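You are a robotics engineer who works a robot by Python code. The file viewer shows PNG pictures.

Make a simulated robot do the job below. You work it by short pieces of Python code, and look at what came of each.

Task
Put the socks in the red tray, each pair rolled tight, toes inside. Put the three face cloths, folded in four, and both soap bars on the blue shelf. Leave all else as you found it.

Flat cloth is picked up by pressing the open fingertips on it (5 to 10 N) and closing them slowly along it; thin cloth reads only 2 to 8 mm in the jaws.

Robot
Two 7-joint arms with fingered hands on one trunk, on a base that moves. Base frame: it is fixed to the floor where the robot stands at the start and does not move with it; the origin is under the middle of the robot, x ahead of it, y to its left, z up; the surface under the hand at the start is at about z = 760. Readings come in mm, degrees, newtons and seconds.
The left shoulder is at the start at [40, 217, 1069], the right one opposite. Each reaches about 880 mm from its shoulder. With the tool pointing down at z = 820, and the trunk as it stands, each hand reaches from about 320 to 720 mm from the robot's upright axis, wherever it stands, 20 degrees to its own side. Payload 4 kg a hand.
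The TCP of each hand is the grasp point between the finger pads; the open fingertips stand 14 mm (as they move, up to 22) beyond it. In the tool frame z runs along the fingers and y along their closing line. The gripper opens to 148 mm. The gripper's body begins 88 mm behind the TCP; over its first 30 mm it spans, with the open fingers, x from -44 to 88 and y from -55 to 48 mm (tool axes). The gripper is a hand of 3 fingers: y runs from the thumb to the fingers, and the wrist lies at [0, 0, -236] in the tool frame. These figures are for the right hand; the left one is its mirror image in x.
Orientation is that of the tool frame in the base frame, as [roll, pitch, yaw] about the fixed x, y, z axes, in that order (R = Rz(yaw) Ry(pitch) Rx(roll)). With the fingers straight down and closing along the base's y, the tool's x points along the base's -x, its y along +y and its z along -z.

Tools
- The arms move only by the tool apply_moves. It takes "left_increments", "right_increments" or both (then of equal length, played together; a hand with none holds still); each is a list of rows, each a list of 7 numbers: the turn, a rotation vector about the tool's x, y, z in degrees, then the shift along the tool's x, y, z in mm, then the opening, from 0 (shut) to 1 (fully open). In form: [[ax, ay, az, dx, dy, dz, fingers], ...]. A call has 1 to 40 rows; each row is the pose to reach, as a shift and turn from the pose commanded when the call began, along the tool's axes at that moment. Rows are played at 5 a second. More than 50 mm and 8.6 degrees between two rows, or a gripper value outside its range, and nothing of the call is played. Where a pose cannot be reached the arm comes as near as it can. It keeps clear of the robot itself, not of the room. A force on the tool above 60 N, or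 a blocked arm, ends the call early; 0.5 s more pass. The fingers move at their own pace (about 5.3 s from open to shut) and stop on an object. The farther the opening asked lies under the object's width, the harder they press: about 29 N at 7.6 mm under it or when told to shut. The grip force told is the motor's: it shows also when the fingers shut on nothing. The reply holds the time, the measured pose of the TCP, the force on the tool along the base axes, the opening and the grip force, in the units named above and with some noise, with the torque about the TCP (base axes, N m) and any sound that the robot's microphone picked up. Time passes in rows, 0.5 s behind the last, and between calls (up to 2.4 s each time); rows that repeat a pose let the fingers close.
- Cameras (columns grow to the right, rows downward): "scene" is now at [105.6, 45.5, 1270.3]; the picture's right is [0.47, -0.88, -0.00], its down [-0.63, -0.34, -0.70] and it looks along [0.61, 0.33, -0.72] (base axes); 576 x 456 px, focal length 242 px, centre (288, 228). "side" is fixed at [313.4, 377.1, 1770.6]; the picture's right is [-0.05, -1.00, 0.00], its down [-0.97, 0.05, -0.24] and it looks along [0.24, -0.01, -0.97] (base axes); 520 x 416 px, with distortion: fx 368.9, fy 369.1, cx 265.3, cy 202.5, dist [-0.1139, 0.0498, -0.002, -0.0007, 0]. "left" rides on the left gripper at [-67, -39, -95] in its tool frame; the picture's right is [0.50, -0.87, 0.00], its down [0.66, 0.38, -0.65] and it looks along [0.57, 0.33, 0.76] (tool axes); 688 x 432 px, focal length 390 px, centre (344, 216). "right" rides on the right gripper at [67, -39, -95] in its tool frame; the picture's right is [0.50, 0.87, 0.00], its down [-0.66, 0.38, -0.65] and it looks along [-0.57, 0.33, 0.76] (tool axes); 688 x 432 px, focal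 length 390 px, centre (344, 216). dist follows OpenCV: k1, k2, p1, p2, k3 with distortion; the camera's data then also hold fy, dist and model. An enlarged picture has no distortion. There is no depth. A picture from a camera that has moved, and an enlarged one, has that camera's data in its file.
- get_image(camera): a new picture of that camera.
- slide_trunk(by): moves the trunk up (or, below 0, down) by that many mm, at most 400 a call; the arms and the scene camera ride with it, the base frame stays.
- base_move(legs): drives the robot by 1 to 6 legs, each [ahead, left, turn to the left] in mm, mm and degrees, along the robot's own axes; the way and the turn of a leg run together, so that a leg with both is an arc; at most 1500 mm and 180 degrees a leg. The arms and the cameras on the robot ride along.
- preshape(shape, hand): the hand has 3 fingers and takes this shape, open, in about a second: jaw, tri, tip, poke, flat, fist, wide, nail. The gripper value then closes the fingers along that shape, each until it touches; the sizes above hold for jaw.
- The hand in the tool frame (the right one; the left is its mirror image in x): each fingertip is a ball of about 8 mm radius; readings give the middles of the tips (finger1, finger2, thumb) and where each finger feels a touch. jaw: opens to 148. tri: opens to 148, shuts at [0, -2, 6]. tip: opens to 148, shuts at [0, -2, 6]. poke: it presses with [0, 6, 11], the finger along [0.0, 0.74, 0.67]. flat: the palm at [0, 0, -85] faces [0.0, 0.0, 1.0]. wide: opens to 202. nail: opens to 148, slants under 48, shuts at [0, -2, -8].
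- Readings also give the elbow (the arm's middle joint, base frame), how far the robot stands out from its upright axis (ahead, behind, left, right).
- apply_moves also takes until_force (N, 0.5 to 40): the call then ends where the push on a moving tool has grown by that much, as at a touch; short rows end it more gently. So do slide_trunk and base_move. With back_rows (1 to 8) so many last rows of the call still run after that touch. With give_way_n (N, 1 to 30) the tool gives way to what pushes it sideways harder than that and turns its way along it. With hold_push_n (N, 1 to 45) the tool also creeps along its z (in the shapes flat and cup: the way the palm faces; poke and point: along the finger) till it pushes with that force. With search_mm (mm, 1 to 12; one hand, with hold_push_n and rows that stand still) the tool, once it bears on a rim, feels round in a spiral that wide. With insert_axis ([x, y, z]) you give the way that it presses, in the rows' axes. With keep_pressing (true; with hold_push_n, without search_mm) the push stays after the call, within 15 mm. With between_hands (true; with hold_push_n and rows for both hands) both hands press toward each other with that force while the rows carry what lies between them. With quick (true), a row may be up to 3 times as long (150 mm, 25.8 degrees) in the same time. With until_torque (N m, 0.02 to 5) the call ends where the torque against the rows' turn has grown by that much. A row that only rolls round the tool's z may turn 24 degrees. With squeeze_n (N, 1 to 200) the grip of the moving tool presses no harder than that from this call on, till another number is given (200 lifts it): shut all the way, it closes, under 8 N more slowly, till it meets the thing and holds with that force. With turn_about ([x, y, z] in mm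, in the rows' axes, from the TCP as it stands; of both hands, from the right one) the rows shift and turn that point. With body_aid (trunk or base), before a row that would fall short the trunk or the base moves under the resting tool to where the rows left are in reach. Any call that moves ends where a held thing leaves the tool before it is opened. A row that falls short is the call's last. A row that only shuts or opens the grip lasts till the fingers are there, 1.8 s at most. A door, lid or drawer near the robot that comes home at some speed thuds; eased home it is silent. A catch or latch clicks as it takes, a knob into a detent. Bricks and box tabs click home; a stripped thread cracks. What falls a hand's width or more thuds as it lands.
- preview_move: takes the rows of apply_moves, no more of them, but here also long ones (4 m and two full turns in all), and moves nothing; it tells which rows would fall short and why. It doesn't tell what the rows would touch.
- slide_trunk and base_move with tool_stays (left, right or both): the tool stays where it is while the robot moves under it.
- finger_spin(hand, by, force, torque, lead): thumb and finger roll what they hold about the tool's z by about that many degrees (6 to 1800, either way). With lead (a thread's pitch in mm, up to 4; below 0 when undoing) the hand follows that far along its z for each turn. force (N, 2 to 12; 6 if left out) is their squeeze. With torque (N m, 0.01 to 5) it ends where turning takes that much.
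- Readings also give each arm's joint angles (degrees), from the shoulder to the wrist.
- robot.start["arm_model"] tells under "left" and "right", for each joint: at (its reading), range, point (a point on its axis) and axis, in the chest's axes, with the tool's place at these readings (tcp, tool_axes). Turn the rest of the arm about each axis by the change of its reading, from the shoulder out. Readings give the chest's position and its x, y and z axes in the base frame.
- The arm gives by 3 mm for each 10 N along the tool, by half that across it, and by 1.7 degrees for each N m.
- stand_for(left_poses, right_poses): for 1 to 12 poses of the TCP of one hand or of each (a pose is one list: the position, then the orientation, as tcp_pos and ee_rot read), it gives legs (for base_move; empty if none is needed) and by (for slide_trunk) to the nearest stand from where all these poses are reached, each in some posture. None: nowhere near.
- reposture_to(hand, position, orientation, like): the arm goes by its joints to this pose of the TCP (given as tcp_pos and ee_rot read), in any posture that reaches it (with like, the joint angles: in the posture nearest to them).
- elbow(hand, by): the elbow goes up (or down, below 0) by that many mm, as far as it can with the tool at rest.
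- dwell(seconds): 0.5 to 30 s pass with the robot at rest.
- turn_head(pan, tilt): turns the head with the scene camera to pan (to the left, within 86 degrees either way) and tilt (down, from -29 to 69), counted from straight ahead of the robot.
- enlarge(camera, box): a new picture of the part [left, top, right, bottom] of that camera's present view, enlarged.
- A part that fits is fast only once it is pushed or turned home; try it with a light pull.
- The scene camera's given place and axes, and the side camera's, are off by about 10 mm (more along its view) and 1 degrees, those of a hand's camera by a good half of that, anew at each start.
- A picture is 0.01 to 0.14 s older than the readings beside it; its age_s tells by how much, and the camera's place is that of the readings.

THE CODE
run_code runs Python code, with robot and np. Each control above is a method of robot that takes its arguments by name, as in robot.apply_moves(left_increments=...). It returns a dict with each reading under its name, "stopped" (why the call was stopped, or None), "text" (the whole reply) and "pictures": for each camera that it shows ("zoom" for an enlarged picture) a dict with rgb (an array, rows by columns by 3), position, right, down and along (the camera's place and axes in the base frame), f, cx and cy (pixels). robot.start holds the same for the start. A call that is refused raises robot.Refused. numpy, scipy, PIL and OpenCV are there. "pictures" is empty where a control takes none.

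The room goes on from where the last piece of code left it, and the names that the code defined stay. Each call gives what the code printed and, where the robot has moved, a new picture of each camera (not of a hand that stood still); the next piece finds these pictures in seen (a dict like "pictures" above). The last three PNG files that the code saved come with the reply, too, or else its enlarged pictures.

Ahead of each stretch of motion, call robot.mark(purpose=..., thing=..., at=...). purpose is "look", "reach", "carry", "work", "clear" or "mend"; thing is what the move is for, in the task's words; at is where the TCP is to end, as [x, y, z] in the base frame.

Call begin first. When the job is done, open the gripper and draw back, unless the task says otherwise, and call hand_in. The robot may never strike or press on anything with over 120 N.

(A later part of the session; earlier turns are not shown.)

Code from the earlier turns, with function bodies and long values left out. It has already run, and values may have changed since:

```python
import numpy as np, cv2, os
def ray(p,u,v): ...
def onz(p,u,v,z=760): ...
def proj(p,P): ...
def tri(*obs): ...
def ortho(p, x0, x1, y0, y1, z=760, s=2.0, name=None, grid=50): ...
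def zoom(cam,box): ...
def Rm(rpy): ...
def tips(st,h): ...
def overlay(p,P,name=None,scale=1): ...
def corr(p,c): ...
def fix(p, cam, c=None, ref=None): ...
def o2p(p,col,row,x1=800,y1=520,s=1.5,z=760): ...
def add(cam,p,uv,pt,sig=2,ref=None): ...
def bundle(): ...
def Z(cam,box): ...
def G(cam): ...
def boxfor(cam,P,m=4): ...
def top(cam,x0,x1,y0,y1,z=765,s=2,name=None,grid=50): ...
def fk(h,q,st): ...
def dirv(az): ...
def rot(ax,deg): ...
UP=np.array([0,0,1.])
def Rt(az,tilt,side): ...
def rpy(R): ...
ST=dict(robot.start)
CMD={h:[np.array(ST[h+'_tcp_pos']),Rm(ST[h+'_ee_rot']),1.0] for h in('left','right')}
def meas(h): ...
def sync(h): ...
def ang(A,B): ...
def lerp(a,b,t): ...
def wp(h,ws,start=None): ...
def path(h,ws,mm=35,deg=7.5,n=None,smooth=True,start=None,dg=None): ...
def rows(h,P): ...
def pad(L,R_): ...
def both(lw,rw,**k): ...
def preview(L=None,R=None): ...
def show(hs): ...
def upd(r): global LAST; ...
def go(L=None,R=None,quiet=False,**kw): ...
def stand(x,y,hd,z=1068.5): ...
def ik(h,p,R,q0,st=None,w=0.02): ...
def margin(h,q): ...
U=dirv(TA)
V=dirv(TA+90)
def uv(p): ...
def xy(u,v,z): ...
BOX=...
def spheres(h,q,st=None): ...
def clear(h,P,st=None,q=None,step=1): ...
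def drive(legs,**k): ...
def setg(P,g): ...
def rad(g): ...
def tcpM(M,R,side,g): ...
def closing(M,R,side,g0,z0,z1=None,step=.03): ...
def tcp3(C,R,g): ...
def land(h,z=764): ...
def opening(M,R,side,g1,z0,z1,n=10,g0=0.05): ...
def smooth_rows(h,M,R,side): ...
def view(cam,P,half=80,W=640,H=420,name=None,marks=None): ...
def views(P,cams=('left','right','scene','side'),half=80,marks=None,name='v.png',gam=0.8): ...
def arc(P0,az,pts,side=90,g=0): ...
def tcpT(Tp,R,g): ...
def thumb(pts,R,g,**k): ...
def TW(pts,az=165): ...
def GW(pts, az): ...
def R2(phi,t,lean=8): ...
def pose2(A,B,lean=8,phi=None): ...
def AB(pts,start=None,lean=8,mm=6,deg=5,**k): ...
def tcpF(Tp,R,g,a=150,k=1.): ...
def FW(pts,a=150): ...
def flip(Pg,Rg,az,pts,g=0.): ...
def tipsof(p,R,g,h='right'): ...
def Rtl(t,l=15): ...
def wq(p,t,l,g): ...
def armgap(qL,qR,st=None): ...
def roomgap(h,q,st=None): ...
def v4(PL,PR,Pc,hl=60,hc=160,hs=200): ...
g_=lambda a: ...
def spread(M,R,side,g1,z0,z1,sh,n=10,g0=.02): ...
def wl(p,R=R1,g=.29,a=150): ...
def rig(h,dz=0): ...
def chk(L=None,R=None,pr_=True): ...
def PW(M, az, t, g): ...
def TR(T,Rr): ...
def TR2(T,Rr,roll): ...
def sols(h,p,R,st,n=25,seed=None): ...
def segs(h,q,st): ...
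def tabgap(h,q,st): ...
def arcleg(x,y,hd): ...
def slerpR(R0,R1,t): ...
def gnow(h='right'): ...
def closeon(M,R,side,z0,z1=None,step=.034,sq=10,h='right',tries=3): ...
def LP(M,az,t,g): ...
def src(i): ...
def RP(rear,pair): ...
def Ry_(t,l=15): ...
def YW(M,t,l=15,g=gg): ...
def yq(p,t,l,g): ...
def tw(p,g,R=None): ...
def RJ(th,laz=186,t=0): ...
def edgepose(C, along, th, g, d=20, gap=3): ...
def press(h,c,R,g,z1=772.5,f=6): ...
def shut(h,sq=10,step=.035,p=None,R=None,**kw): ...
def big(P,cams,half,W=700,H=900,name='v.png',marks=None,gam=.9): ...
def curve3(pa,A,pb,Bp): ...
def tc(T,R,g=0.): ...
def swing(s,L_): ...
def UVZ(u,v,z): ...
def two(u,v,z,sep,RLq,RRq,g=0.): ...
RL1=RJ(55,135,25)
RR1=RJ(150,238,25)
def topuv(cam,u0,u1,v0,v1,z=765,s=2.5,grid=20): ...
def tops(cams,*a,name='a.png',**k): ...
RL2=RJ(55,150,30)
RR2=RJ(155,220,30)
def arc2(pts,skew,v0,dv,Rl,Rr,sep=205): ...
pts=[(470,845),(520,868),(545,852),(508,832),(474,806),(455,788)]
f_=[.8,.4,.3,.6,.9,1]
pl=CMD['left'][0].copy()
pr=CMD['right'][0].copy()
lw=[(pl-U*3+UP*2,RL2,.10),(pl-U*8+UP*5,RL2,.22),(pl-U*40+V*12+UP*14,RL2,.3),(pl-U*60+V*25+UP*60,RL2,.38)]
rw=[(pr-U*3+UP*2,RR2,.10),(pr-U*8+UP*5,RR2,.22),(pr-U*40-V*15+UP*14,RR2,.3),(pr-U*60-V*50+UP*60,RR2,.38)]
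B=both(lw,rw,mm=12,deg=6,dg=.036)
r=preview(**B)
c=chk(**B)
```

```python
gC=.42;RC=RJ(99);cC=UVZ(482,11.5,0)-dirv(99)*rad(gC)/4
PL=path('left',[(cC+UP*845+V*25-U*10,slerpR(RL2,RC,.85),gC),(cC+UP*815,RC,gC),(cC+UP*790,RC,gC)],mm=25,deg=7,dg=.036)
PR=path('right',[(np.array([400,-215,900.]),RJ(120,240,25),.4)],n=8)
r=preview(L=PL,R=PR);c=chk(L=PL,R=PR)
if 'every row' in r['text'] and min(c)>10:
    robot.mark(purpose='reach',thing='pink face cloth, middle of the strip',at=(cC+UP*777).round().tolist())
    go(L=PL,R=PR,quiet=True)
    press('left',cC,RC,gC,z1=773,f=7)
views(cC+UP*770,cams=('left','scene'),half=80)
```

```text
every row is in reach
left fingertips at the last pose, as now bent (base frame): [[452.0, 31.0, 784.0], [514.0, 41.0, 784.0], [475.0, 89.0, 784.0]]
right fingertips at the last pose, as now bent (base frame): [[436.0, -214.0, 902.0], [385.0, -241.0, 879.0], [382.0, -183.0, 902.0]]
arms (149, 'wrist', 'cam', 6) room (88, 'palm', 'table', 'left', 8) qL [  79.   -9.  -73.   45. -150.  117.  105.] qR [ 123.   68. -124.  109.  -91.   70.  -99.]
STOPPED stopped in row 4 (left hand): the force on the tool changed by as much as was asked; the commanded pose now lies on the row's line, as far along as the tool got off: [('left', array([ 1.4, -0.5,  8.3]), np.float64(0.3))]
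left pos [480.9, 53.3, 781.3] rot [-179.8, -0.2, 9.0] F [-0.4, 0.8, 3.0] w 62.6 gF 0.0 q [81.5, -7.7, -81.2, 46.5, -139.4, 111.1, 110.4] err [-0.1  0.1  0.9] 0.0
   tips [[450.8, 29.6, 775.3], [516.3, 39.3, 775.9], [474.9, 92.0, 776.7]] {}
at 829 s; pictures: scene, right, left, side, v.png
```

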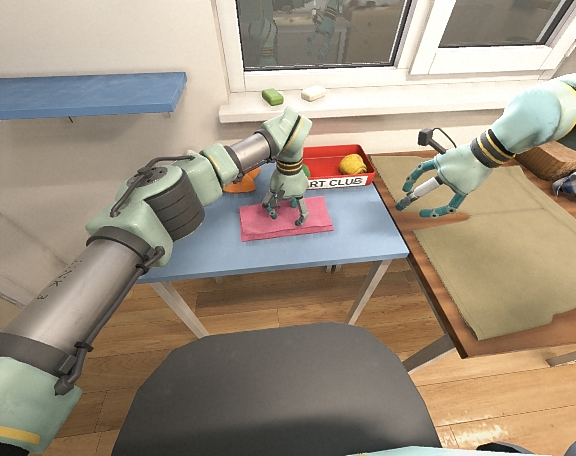

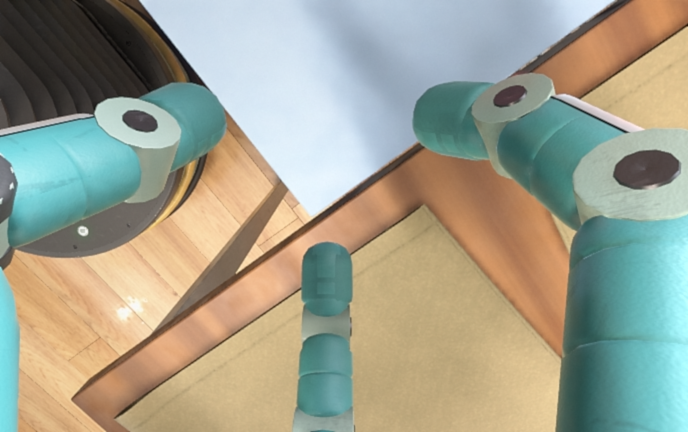

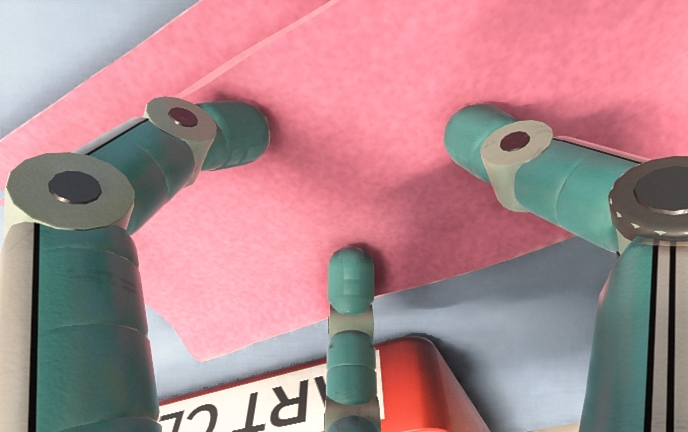

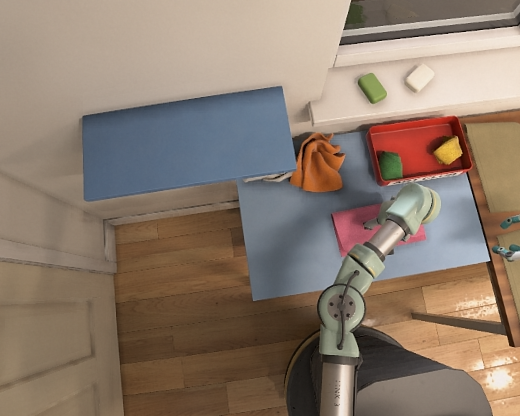

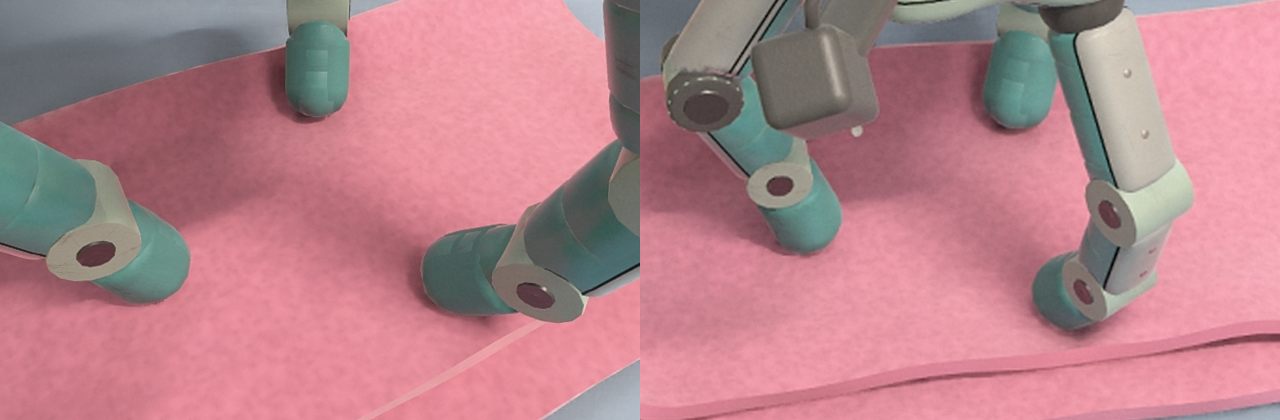

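```python
p=CMD['left'][0].copy();p[2]=777.8
robot.mark(purpose='work',thing='pink face cloth, second fold',at=p.round().tolist())
go(L=[[p,RC,gC]]*2,quiet=True);print(ST['left_force'],ST['left_tcp_pos'])
r=shut('left',p=p,R=RC,sq=12)
views(cC+UP*775,cams=('left','scene','right','side'),half=110)
```

```text
[0.0, 0.4, 5.2] [480.7, 53.9, 780.6]
left pos [480.5, 54.2, 779.7] rot [179.8, 0.3, 9.0] F [-0.6, 0.8, 4.6] w 23.8 gF 12.1 q [81.3, -7.6, -81.0, 46.1, -139.0, 110.9, 109.8] err [-0.5  1.   1.9] 0.4
   tips [[469.0, 44.3, 775.1], [493.7, 49.2, 776.9], [477.5, 69.7, 775.9]] {}
at 833 s; pictures: scene, left, side, v.png
```

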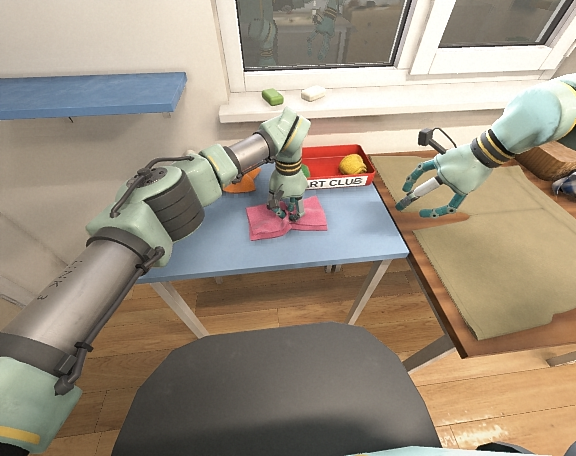

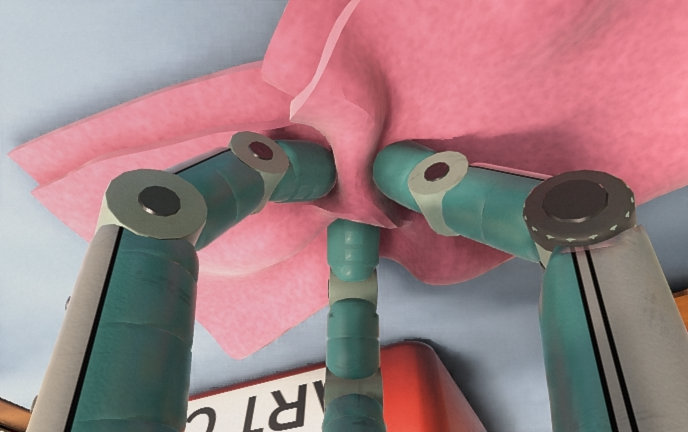

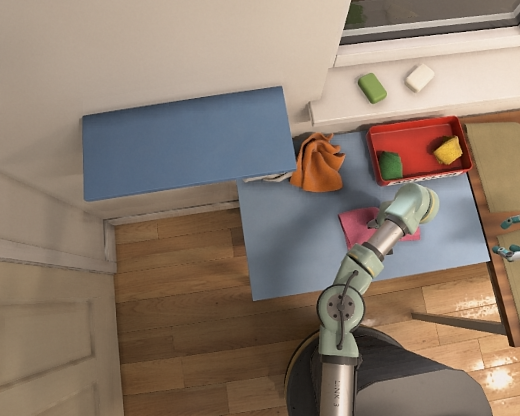

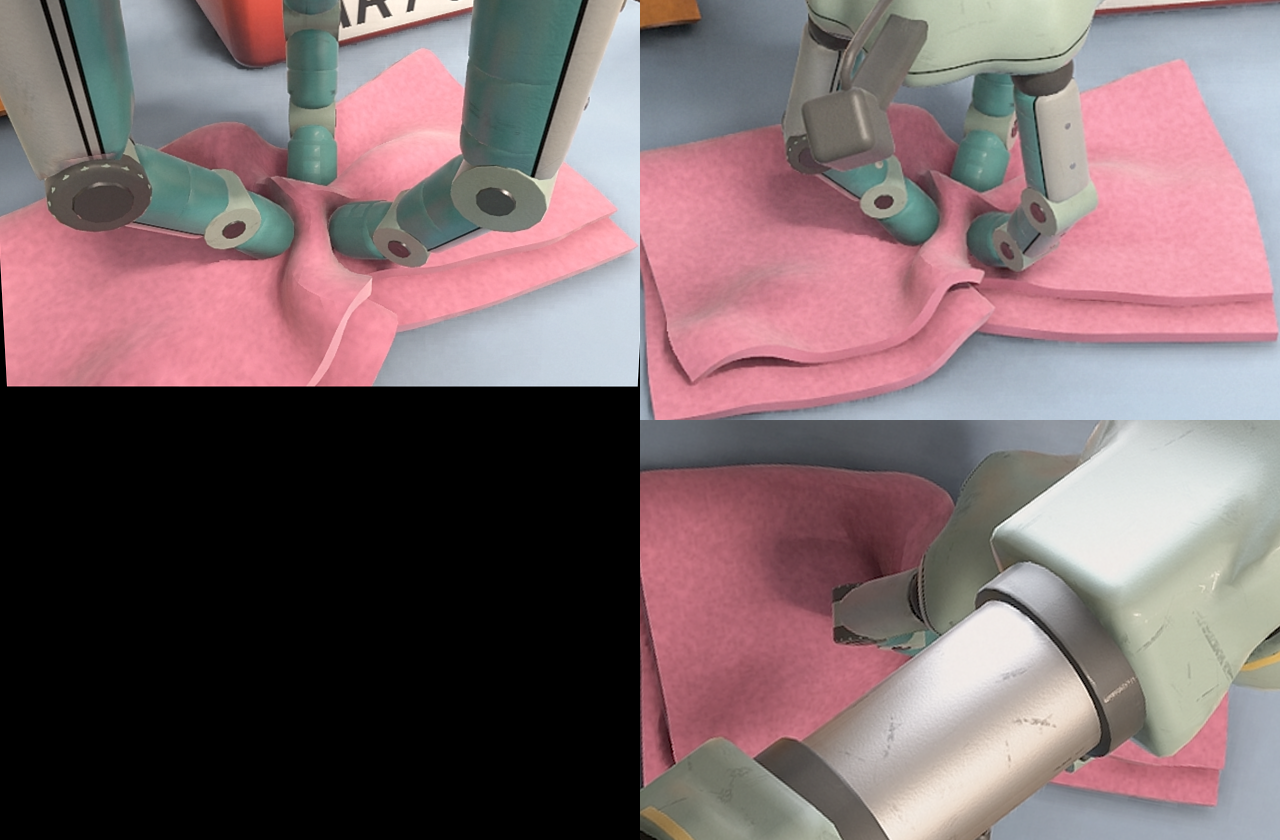

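```python
P=path('left',[(p+UP*40,RC,0),(p+UP*170,RC,0)],mm=15)
r=go(L=P)
views(p+UP*110,cams=('left','scene','right','side'),half=130)
```

```text
["left joints allow a turn about the tool's z of: [270.0, -80.0]"]
t 836.4
left pos [480.5, 54.8, 947.4] rot [179.8, 0.3, 9.0] F [-0.3, 0.6, -0.4] w 20.3 gF 12.0 q [99.8, -9.1, -83.0, 41.2, -131.5, 125.4, 100.0] err [-0.5  1.6 -0.4] 0.4
   tips [[469.8, 46.3, 943.8], [491.5, 49.3, 944.8], [477.4, 70.1, 943.3]] {}
at 837 s; pictures: scene, left, side, v.png
```

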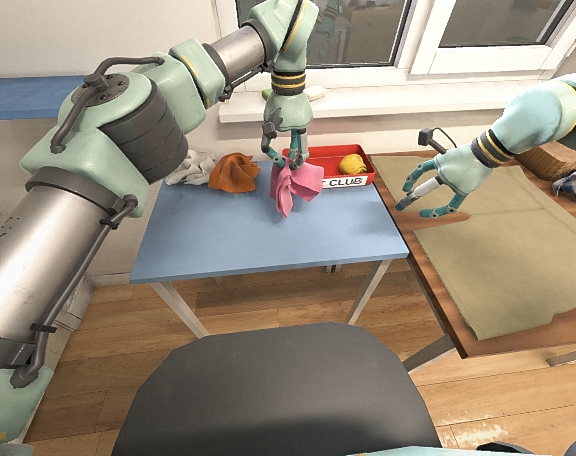

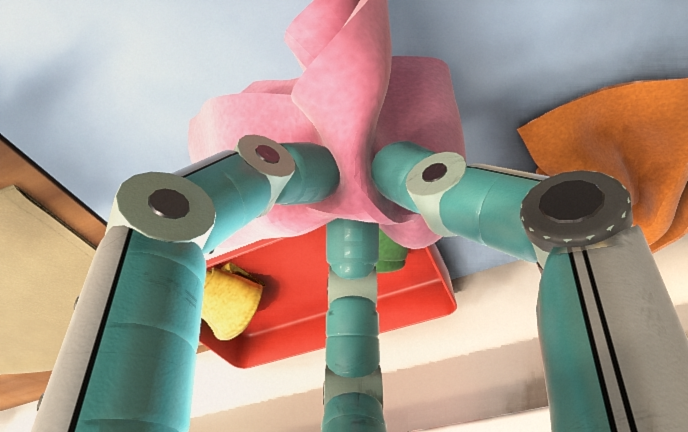

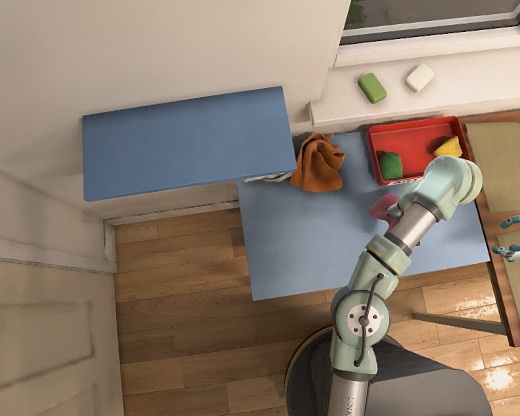

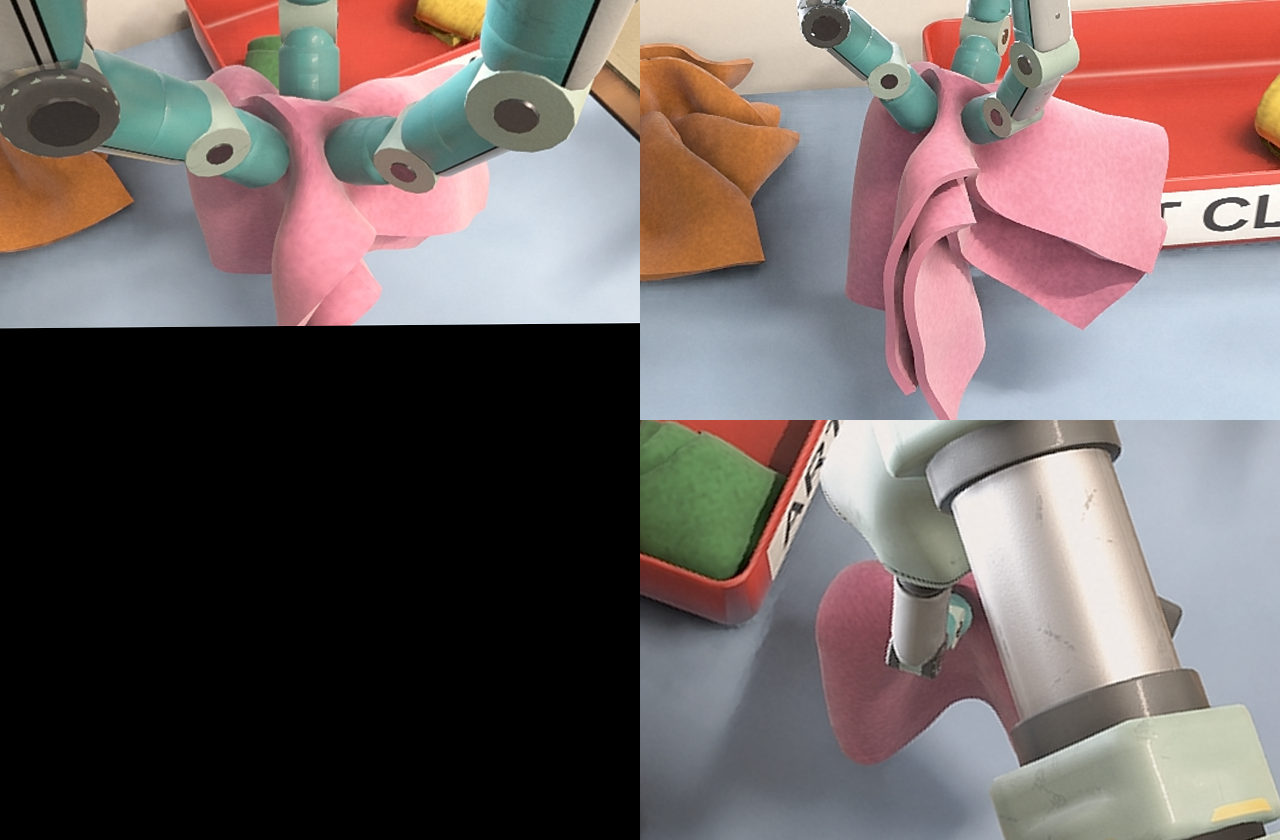

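```python
print({k:v for k,v in ST.items() if 'stands' in k or 'out' in k or 'elbow' in k});print(BOX)
p=G('side')
for px in[(286,370),(295,335),(320,310),(350,305)]:
    print([ (onz(p,*px,z)[:2]-np.array(ST['robot x, y, heading'][:2])).round() for z in(60,150)])
p=robot.start['pictures']['side']
print([uv(onz(G('side'),*px,0)).round() for px in[(116,225),(117,275),(121,400)]])
print([uv(onz(G('side'),*px,1036)).round() for px in[(84,115),(283,87),(297,170),(85,200)]])
```

```text
{'left_elbow': [262.0, 230.0, 1132.9], 'right_elbow': [122.0, -467.0, 1140.0], 'stands out': [650.0, 280.0, 280.0, 630.0], "left joints allow a turn about the tool's z of": [270.0, -80.0], "right joints allow a turn about the tool's z of": [270.0, -70.0]}
{'shelf': ([592, 244, 1012], [800, 708, 1038]), 'wall': ([792, 190, 0], [900, 1500, 2500]), 'wall2': ([792, -1500, 0], [900, 190, 940]), 'sill': ([735, -900, 905], [900, 205, 945]), 'window': ([880, -900, 900], [990, 205, 2500])}
[array([ 80., 256.]), array([ 98., 259.])]
[array([229., 209.]), array([239., 214.])]
[array([333.,  90.]), array([338., 102.])]
[array([348., -49.]), array([352., -29.])]
[array([ 779., 1048.,    0.]), array([ 532., 1059.,    0.]), array([ -40., 1086.,    0.])]
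[array([ 794.,  700., 1036.]), array([ 789.,  244., 1036.]), array([ 590.,  247., 1036.]), array([ 593.,  702., 1036.])]
at 837 s; pictures: none, as the robot has not moved
```

```python
def standuv(u,v,hd,z): 
    b=UVZ(u,v,0);return stand(b[0],b[1],hd,z)
qL0=np.array(ST['left_joint angles'])
for (u,v,hd) in((-25,330,6),(-25,380,6),(-25,380,-4),(-25,420,-10)):
  for dz in(150,250):
    st2=standuv(u,v,hd,1068+dz)
    for laz,t in((115,45),(135,45)):
        q=np.array([90,20,-70,50,-130,90,-70.]);o=[]
        for vv in(190,300,450,600,690):
            q,e=ik('left',UVZ(660,vv,1070),RJ(276,laz,t),q,st2,w=.05);o.append((round(e),round(margin('left',q)),int(q[3]),roomgap('left',q,st2)[0]))
        print(u,v,hd,dz,laz,t,o,q.round())
```

```text
-25 330 6 150 115 45 [(0, 20, 43, 58), (0, 35, 57, 58), (0, 51, 59, 58), (0, 40, 41, 58), (8, 10, 11, 67)] [  89.   32.  -63.   12. -109.  114. -145.]
-25 330 6 150 135 45 [(0, 24, 62, 58), (0, 32, 75, 58), (0, 43, 79, 58), (0, 54, 69, 58), (0, 52, 54, 66)] [  76.   47.  -54.   54. -106.   90. -115.]
-25 330 6 250 115 45 [(0, 19, 40, 58), (0, 35, 55, 58), (0, 49, 56, 58), (0, 36, 38, 58), (11, 9, 11, 69)] [  79.   31.  -58.   11. -106.  104. -146.]
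-25 330 6 250 135 45 [(0, 24, 60, 58), (0, 30, 73, 58), (0, 42, 77, 58), (0, 56, 66, 58), (0, 50, 51, 66)] [  66.   45.  -51.   52. -102.   81. -119.]
-25 380 6 150 115 45 [(0, 11, 29, 58), (0, 29, 52, 58), (0, 46, 60, 58), (0, 49, 50, 58), (0, 28, 29, 59)] [  84.   35.  -60.   30. -106.  108. -129.]
-25 380 6 150 135 45 [(0, 16, 52, 58), (0, 31, 70, 58), (0, 40, 79, 58), (0, 51, 74, 58), (0, 57, 63, 66)] [  75.   46.  -54.   64. -107.   85. -104.]
-25 380 6 250 115 45 [(0, 8, 22, 58), (0, 28, 50, 58), (0, 45, 58, 58), (0, 46, 47, 58), (0, 21, 23, 59)] [  76.   32.  -57.   23. -104.  101. -136.]
-25 380 6 250 135 45 [(0, 15, 49, 58), (0, 28, 68, 58), (0, 39, 77, 58), (0, 53, 71, 58), (0, 59, 61, 66)] [  64.   45.  -53.   61. -104.   75. -108.]
-25 380 -4 150 115 45 [(0, 30, 54, 58), (0, 44, 69, 58), (0, 52, 74, 58), (0, 60, 65, 58), (0, 49, 50, 59)] [  76.   55.  -54.   51. -103.  104. -118.]
-25 380 -4 150 135 45 [(0, 22, 68, 58), (0, 26, 83, 58), (0, 38, 90, 58), (0, 53, 84, 58), (0, 60, 74, 66)] [  66.   63.  -48.   75. -104.   83.  -99.]
-25 380 -4 250 115 45 [(0, 29, 52, 58), (0, 44, 67, 58), (0, 53, 72, 58), (0, 61, 63, 58), (0, 46, 47, 59)] [  64.   52.  -51.   48.  -99.   95. -122.]
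-25 380 -4 250 135 45 [(0, 18, 66, 58), (0, 23, 81, 58), (0, 36, 88, 58), (0, 54, 82, 58), (0, 64, 72, 66)] [  53.   61.  -45.   73. -100.   71. -102.]
-25 420 -10 150 115 45 [(0, 33, 57, 58), (0, 41, 74, 58), (0, 50, 81, 58), (0, 61, 75, 58), (0, 63, 65, 59)] [  68.   64.  -48.   65. -100.   97. -106.]
-25 420 -10 150 135 45 [(0, 19, 70, 58), (0, 22, 86, 58), (0, 34, 96, 58), (0, 51, 92, 58), (0, 59, 84, 66)] [  60.   71.  -46.   85. -102.   76.  -89.]
-25 420 -10 250 115 45 [(0, 32, 55, 58), (0, 41, 71, 58), (0, 51, 79, 58), (0, 63, 73, 58), (0, 61, 62, 59)] [  54.   62.  -44.   63.  -96.   87. -110.]
-25 420 -10 250 135 45 [(0, 14, 68, 58), (0, 18, 84, 58), (0, 32, 94, 58), (0, 53, 91, 58), (0, 61, 82, 66)] [ 45.  69. -43.  83. -98.  63. -91.]
at 837 s; pictures: none, as the robot has not moved
```

```python
stS=standuv(-45,295,-2,1068+130)
for laz,t in((125,45),(135,45)):
    q=np.array([90,20,-70,50,-130,90,-70.]);o=[]
    for vv in(170,300,450,600,690):
        q,e=ik('left',UVZ(660,vv,1070),RJ(276,laz,t),q,stS,w=.05);o.append((round(e),round(margin('left',q)),int(q[3]),roomgap('left',q,stS)[0]))
    print(o,q.round())
bS=UVZ(-45,295,0);print(bS,arcleg(bS[0],bS[1],-2))
print(roomgap('left',qL0,stS),roomgap('right',np.array(ST['right_joint angles']),stS),uv(fk('left',qL0,stS)[0]).round(),uv(fk('right',np.array(ST['right_joint angles']),stS)[0]).round())
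```

```text
[(0, 35, 62, 58), (0, 43, 73, 58), (0, 53, 71, 58), (0, 52, 53, 58), (0, 21, 22, 69)] [  88.   48.  -60.   23. -108.  109. -141.]
[(0, 28, 69, 59), (0, 35, 80, 58), (0, 47, 80, 58), (0, 57, 66, 58), (0, 45, 47, 66)] [  79.   57.  -53.   47. -105.   95. -124.]
[-76.59660331 288.41456337   0.        ] [np.float64(43.5), np.float64(226.1), -7.8]
(99, '', '') (99, '', '') [ 529.  148. 1083.] [ 385.  -94. 1035.]
at 837 s; pictures: none, as the robot has not moved
```

```python
def trunk(by,**k):
    r=robot.slide_trunk(by=by,**k);upd(r)
    for h in CMD: CMD[h][0],CMD[h][1]=meas(h)
    print(r['stopped'],ST['chest position']);return r
robot.mark(purpose='carry',thing='pink face cloth',at=UVZ(660,690,1060).round().tolist())
trunk(130);drive([arcleg(bS[0],bS[1],-2)])
show(['left']);print(uv(CMD['left'][0]))
RS1=RJ(279-360,122,45)
P=path('left',[(UVZ(570,120,1100),RJ(20,122,12),0),(UVZ(625,110,1095),RJ(-40,122,30),0),tc(UVZ(660,140,1075),RS1)],mm=20,deg=8)
print(len(P));r=preview(L=P);c=chk(L=P)
if 'every row' in r['text'] and min(c)>20 and ST['left_grip_width']>10: go(L=P)
views(UVZ(660,150,1030),cams=('left','scene','right','side'),half=150)
```

```text
None [-106.2, 57.9, 1196.6]
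None [-77.9, 290.8, -1.7] [-72.3, 286.3, 1196.6]
left pos [508.8, 203.8, 1076.2] rot [179.9, 0.3, 1.3] F [0.0, 0.7, -0.7] w 19.4 gF 11.9 q [99.5, -9.1, -81.9, 41.4, -133.1, 126.2, 99.7] err [0. 0. 0.] 0.0
   tips [[497.4, 195.6, 1072.6], [520.7, 198.4, 1072.6], [507.8, 219.4, 1072.2]] {}
[ 527.83427916  147.65789427 1076.2       ]
23
every row is in reach
left fingertips at the last pose, as now bent (base frame): [[651.0, 221.0, 1073.0], [630.0, 213.0, 1068.0], [641.0, 200.0, 1085.0]]
arms (173, 'palm', 'cam', 0) room (69, 'cam', 'wall', 'left', 20) qL [  87.   10.  -70.   54. -112.   70.  -58.] qR [ 124.   69. -124.  110.  -92.   71.  -99.]
["left joints allow a turn about the tool's z of: [110.0, -250.0]"]
t 847.7
left pos [639.4, 215.0, 1078.2] rot [-137.0, 16.0, -164.6] F [-0.5, 1.3, 0.7] w 15.1 gF 12.1 q [87.0, 10.5, -71.0, 56.4, -111.8, 69.5, -56.3] err [0.1 1.8 0. ] 0.4
   tips [[643.1, 223.2, 1070.3], [627.1, 209.6, 1070.9], [641.8, 201.8, 1082.7]] {}
at 848 s; pictures: scene, right, left, side, v.png
```

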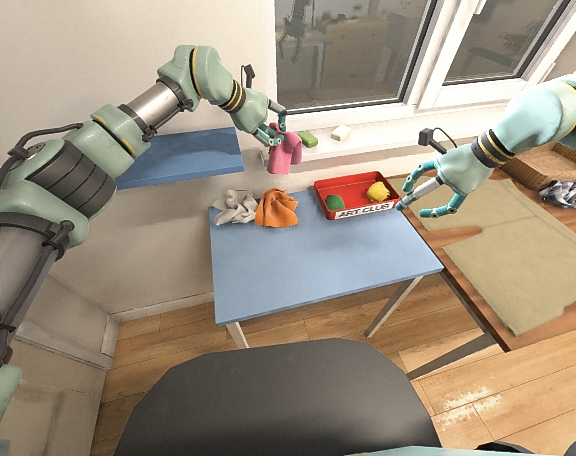

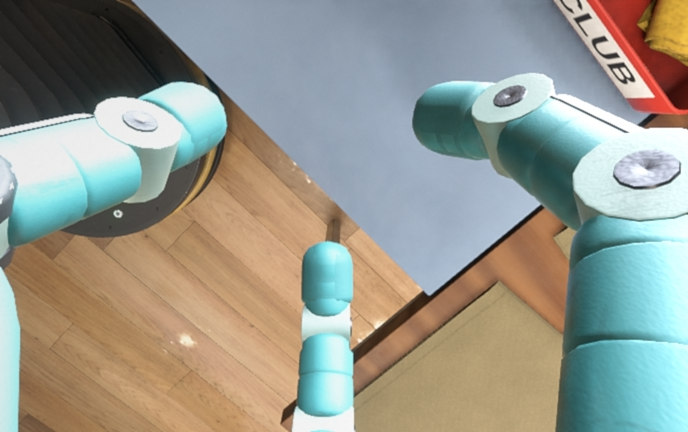

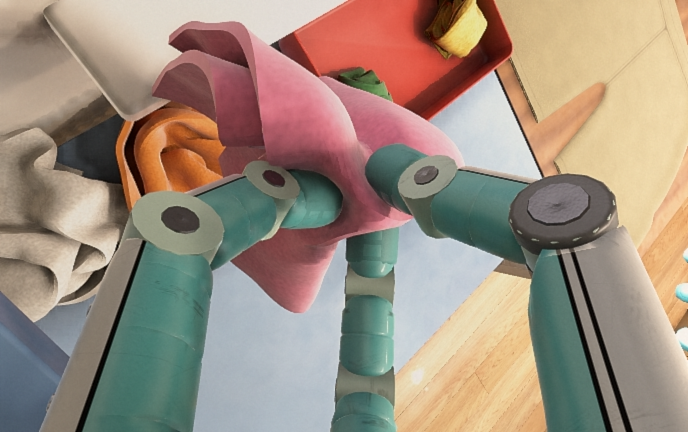

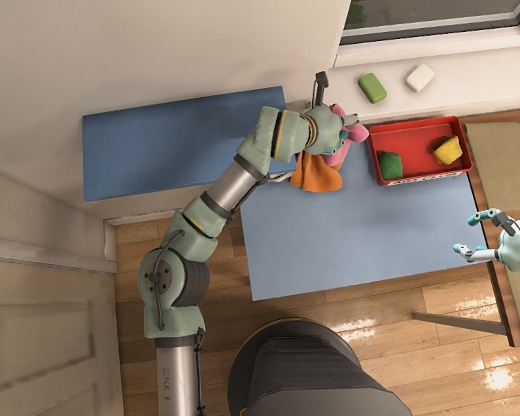

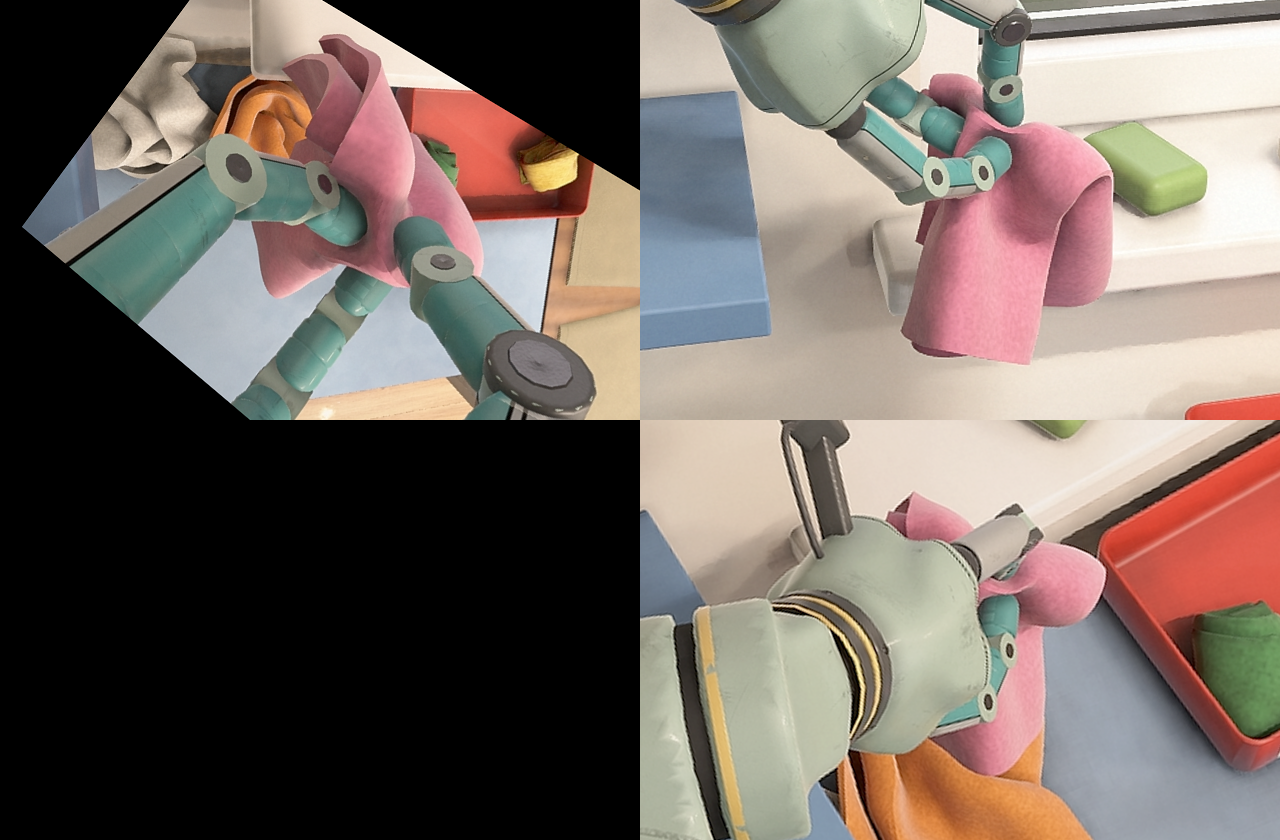

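```python
RS2=RJ(279-360,128,45)
P=path('left',[tc(UVZ(660,280,1074),RS1),tc(UVZ(660,430,1070),RS2)],mm=16,deg=6)
r=preview(L=P);c=chk(L=P)
if 'every row' in r['text'] and min(c)>20: go(L=P)
views(UVZ(660,380,1050),cams=('left','scene','side'),half=120)
```

```text
every row is in reach
left fingertips at the last pose, as now bent (base frame): [[612.0, 511.0, 1066.0], [595.0, 497.0, 1064.0], [610.0, 489.0, 1077.0]]
arms (291, 'palm', 'cam', 0) room (61, 'palm', 'shelf', 'left', 17) qL [  82.   45.  -67.   74. -103.   75.  -76.] qR [ 124.   69. -124.  110.  -92.   71.  -99.]
["left joints allow a turn about the tool's z of: [90.0, -270.0]"]
t 852.9
left pos [607.2, 503.0, 1073.1] rot [-138.5, 19.9, -163.2] F [-0.5, -0.2, 3.8] w 15.1 gF 11.8 q [82.8, 46.0, -67.9, 75.3, -101.9, 74.4, -74.9] err [-0.5  1.7 -0.1] 0.4
   tips [[611.0, 511.6, 1065.8], [595.5, 497.6, 1064.8], [609.1, 491.3, 1076.4]] {}
at 853 s; pictures: scene, left, side, v.png
```

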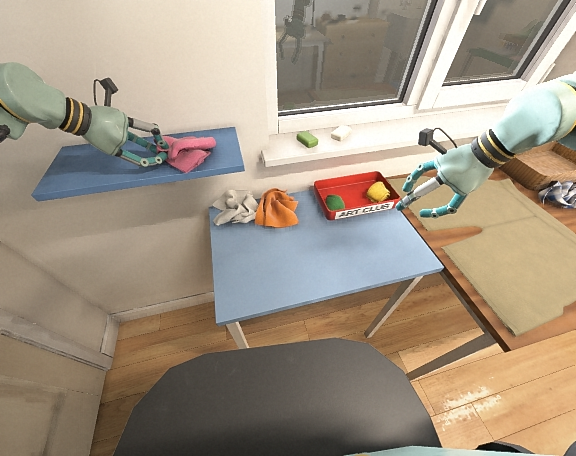

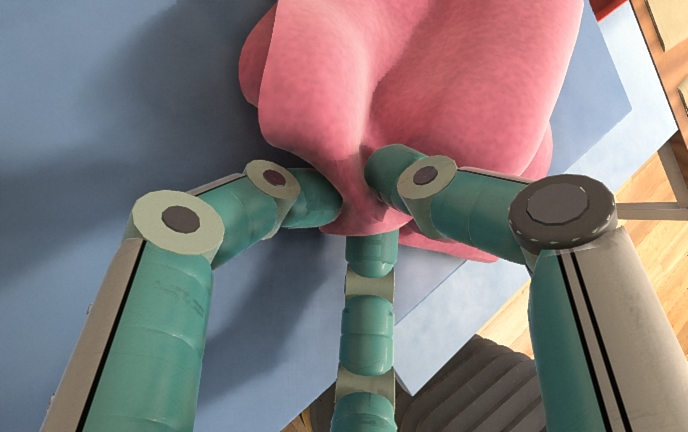

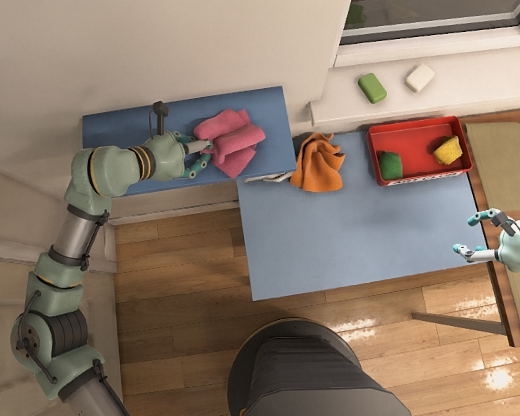

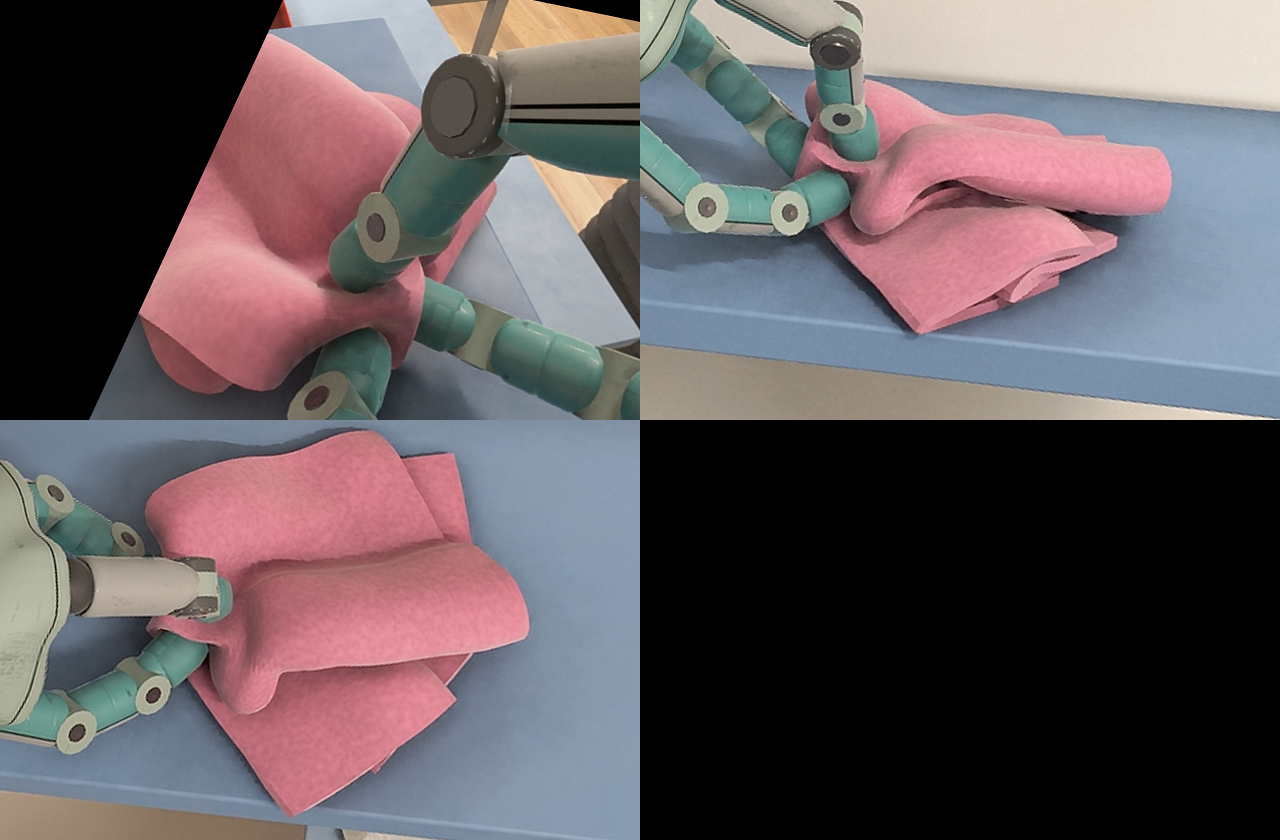

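```python
print(uv(np.array(ST['left_elbow'])),ST['stands out'],ST['left_joint angles'])
BOX['leftwall']=([-1500,1045,0],[900,1300,2500])
```

```text
[ 327.46311325  708.77987377 1175.        ] [710.0, 280.0, 530.0, 620.0] [82.8, 46.0, -67.9, 75.3, -101.9, 74.4, -74.9]
at 853 s; pictures: none, as the robot has not moved
```

```python
def solve(h,p,R,st,seeds,w=.03):
    best=None
    for q0 in seeds:
        q,e=ik(h,p,R,q0,st,w=w);sc=e*10-min(margin(h,q),25)
        if best is None or sc<best[0]:best=(sc,q,e)
    return best[1],best[2]
SL=[[85,25,-70,60,-125,100,x] for x in(-90,20,120)];SR=[[105,25,-100,70,-110,80,x] for x in(-90,20,120)]
for (u,v,hd) in((-45,450,6),(-30,450,20),(-10,520,6),(0,560,6),(-30,480,15)):
    st2=standuv(u,v,hd,1198)
    for vs in(680,550):
        qL,eL=solve('left',UVZ(707,vs,1068),RJ(6,115,30),st2,SL)
        qR,eR=solve('right',UVZ(623,vs,1068),RJ(306,205,38),st2,SR)
        print((u,v,hd),vs,'L',round(eL),qL.round(),roomgap('left',qL,st2),'R',round(eR),qR.round(),roomgap('right',qR,st2)[0],armgap(qL,qR,st2))
print('table')
for (u,v,hd) in((-45,295,-2),(-45,150,6),(-45,60,6)):
    st2=standuv(u,v,hd,1198)
    for vs in(60,140):
        qL,eL=solve('left',UVZ(520,vs,780),RJ(6,115,0),st2,SL)
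        qR,eR=solve('right',UVZ(436,vs,790),RJ(306,205,38),st2,SR)
        q2,e2=solve('right',UVZ(420,vs,780),RJ(306,205,0),st2,SR)
        print((u,v,hd),vs,'L',round(eL),qL.round(),roomgap('left',qL,st2),'R',round(eR),qR.round(),round(e2),q2.round(),armgap(qL,qR,st2))
```

```text
(-45, 450, 6) 680 L 23 [  94.   15.  -73.   11. -110.  101.  -34.] (53, 'cam', 'wall') R 4 [  96.  -22.  -90.   40. -133.   76.  105.] 66 (0, 'fore', 'wrist')
(-45, 450, 6) 550 L 16 [  94.    4.  -71.   11. -111.   96.  -22.] (46, 'cam', 'wall') R 0 [ 104.    1. -103.   72. -124.   70.  120.] 67 (31, 'palm', 'palm')
(-30, 450, 20) 680 L 45 [  94.    0.  -74.   11. -105.   91.  -29.] (67, 'palm', 'shelf') R 0 [ 105.   -1. -107.   67. -126.   76.  128.] 67 (-2, 'fore', 'wrist')
(-30, 450, 20) 550 L 40 [  94.  -10.  -72.   11. -105.   87.  -18.] (65, 'cam', 'shelf') R 0 [ 107.   20. -106.   92. -133.   77.  131.] 67 (10, 'palm', 'palm')
(-10, 520, 6) 680 L 0 [  91.   15.  -61.   25. -124.  108.  -24.] (27, 'cam', 'wall') R 0 [  94.   -6.  -86.   71. -145.   89.  114.] 67 (39, 'fore', 'wrist')
(-10, 520, 6) 550 L 0 [  92.    1.  -60.   21. -125.  101.  -12.] (27, 'cam', 'wall') R 0 [ 106.   14. -103.   91. -130.   73.  126.] 67 (46, 'palm', 'palm')
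(0, 560, 6) 680 L 0 [  88.   15.  -57.   37. -128.  107.  -13.] (27, 'cam', 'wall') R 0 [ 106.    0. -103.   81. -129.   74.  129.] 67 (46, 'palm', 'palm')
(0, 560, 6) 550 L 0 [  92.    1.  -66.   27. -119.   97.   -4.] (27, 'cam', 'wall') R 0 [ 106.   20. -103.   98. -131.   73.  126.] 67 (46, 'palm', 'palm')
(-30, 480, 15) 680 L 31 [  94.    3.  -72.   11. -108.   95.  -29.] (62, 'cam', 'wall') R 0 [ 105.   -3. -106.   68. -126.   74.  126.] 67 (6, 'fore', 'wrist')
(-30, 480, 15) 550 L 29 [  94.   -8.  -71.   11. -108.   90.  -17.] (59, 'cam', 'wall') R 0 [ 106.   18. -105.   91. -131.   75.  129.] 67 (20, 'palm', 'palm')
table
(-45, 295, -2) 60 L 28 [  70.  -22.  -90.   23. -128.   82.   32.] (73, 'wrist2', 'shelf') R 8 [  49.   49.  -79.  113. -163.   62.  108.] 0 [  85.   30. -118.   94. -116.   71.   99.] (30, 'palm', 'palm')
(-45, 295, -2) 140 L 0 [  70.  -15.  -85.   29. -137.   93.   25.] (20, 'wrist2', 'shelf') R 20 [  70.   37. -105.  112. -163.   61.  131.] 0 [  84.   20. -117.   93. -118.   73.  107.] (32, 'palm', 'palm')
(-45, 150, 6) 60 L 0 [  69.  -14.  -86.   35. -137.   94.   22.] (78, 'palm', 'table') R 30 [  86.   28. -126.  115. -163.   63.  157.] 0 [  84.   21. -116.   97. -121.   74.  118.] (15, 'fore', 'wrist2')
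(-45, 150, 6) 140 L 0 [  69.    2.  -87.   56. -138.   96.   26.] (20, 'wrist2', 'shelf') R 24 [  90.    9. -132.  110. -163.   67.  171.] 0 [  82.   10. -114.   89. -119.   76.  121.] (20, 'fore', 'wrist2')
(-45, 60, 6) 60 L 0 [  69.    3.  -87.   58. -138.   96.   26.] (78, 'palm', 'table') R 23 [  89.    8. -132.  110. -163.   68.  171.] 0 [  82.    9. -114.   88. -119.   76.  121.] (21, 'fore', 'wrist2')
(-45, 60, 6) 140 L 0 [  69.   15.  -87.   68. -137.   96.   25.] (20, 'wrist2', 'shelf') R 13 [  86.   -3. -128.  102. -163.   73.  171.] 0 [  72.   -1.  -99.   76. -133.   93.  113.] (33, 'fore', 'wrist2')
at 853 s; pictures: none, as the robot has not moved
```

```python
tops(('scene','side'),590,790,280,480,z=1042,s=4)
views(UVZ(715,335,1042),cams=('scene','side'),half=50,name='b.png')
```

```text
at 853 s; pictures: a.png, b.png
```

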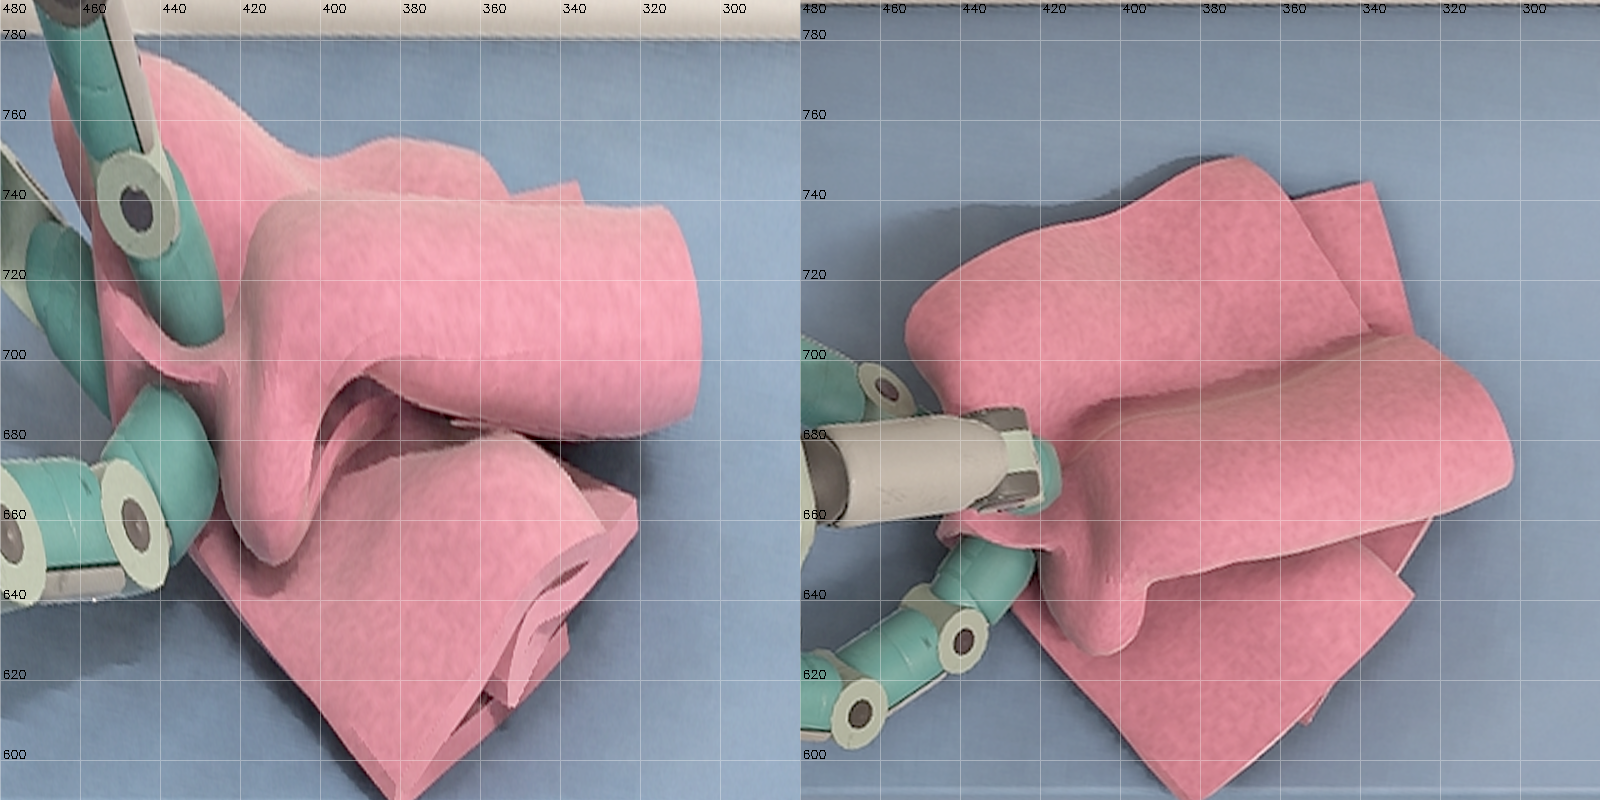

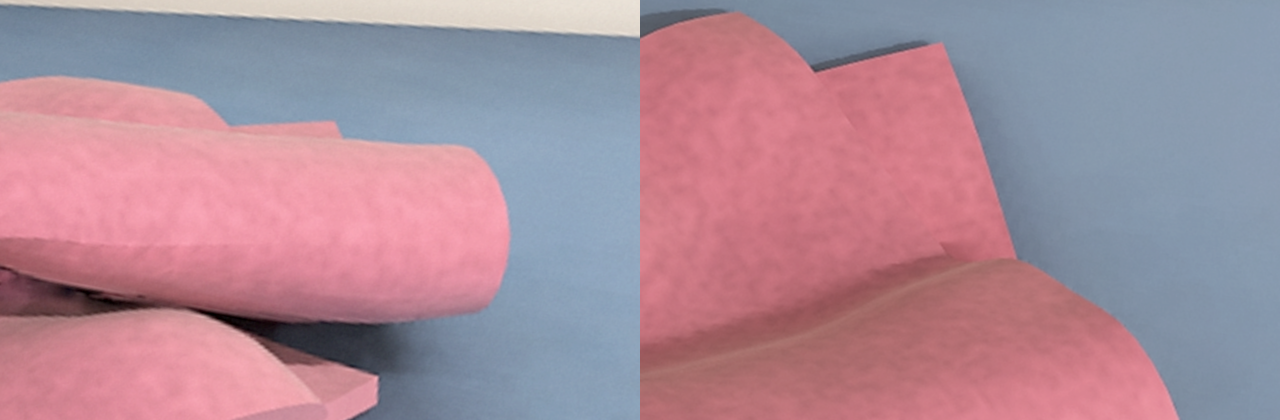

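```python
robot.mark(purpose='mend',thing='pink face cloth',at=[440,130,1080])
P=path('left',[tc(UVZ(620,425,1130),RJ(-90,125,35)),tc(UVZ(500,400,1150),RJ(-115,115,25)),tc(UVZ(465,380,1100),RJ(-135,105,20))],mm=24,deg=7)
r=preview(L=P);c=chk(L=P)
if 'every row' in r['text'] and min(c)>20:
    go(L=P)
    bT=UVZ(-70,70,0)
    st2=stand(bT[0],bT[1],6,1197)
    print(roomgap('left',np.array(ST['left_joint angles']),st2),uv(fk('left',np.array(ST['left_joint angles']),st2)[0]))
    drive([arcleg(bT[0],bT[1],6)])
T=tips(ST,'left').mean(0);print(T,ST['left_grip_width'],ST['right_tcp_pos'])
big(T-UP*60,('scene','right'),110,H=700)
```

```text
every row is in reach
left fingertips at the last pose, as now bent (base frame): [[432.0, 435.0, 1101.0], [412.0, 440.0, 1095.0], [413.0, 421.0, 1101.0]]
arms (361, 'cam', 'cam', 10) room (84, 'palm', 'shelf', 'left', 0) qL [ 101.   45.  -82.  104. -105.  100. -103.] qR [ 124.   69. -124.  110.  -92.   71.  -99.]
["left joints allow a turn about the tool's z of: [70.0, -310.0]"]
t 856.4
left pos [421.1, 431.1, 1103.5] rot [-169.3, 17.3, 136.5] F [-0.4, 0.8, -0.4] w 13.0 gF 11.8 q [100.5, 45.4, -80.6, 104.6, -105.6, 101.7, -103.4] err [ 0.3  1.6 -0.7] 0.4
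   tips [[430.5, 437.0, 1099.3], [411.0, 440.6, 1093.7], [413.5, 422.1, 1102.9]] {}
(99, '', '') [ 424.38907778  226.74117261 1108.91873754]
None [-75.0, 61.0, 6.0] [-71.6, 59.3, 1196.8]
[ 395.78015554  267.38053226 1099.17676689] 12.8 [435.8, -216.0, 1028.6]
at 860 s; pictures: scene, right, left, side, v.png
```

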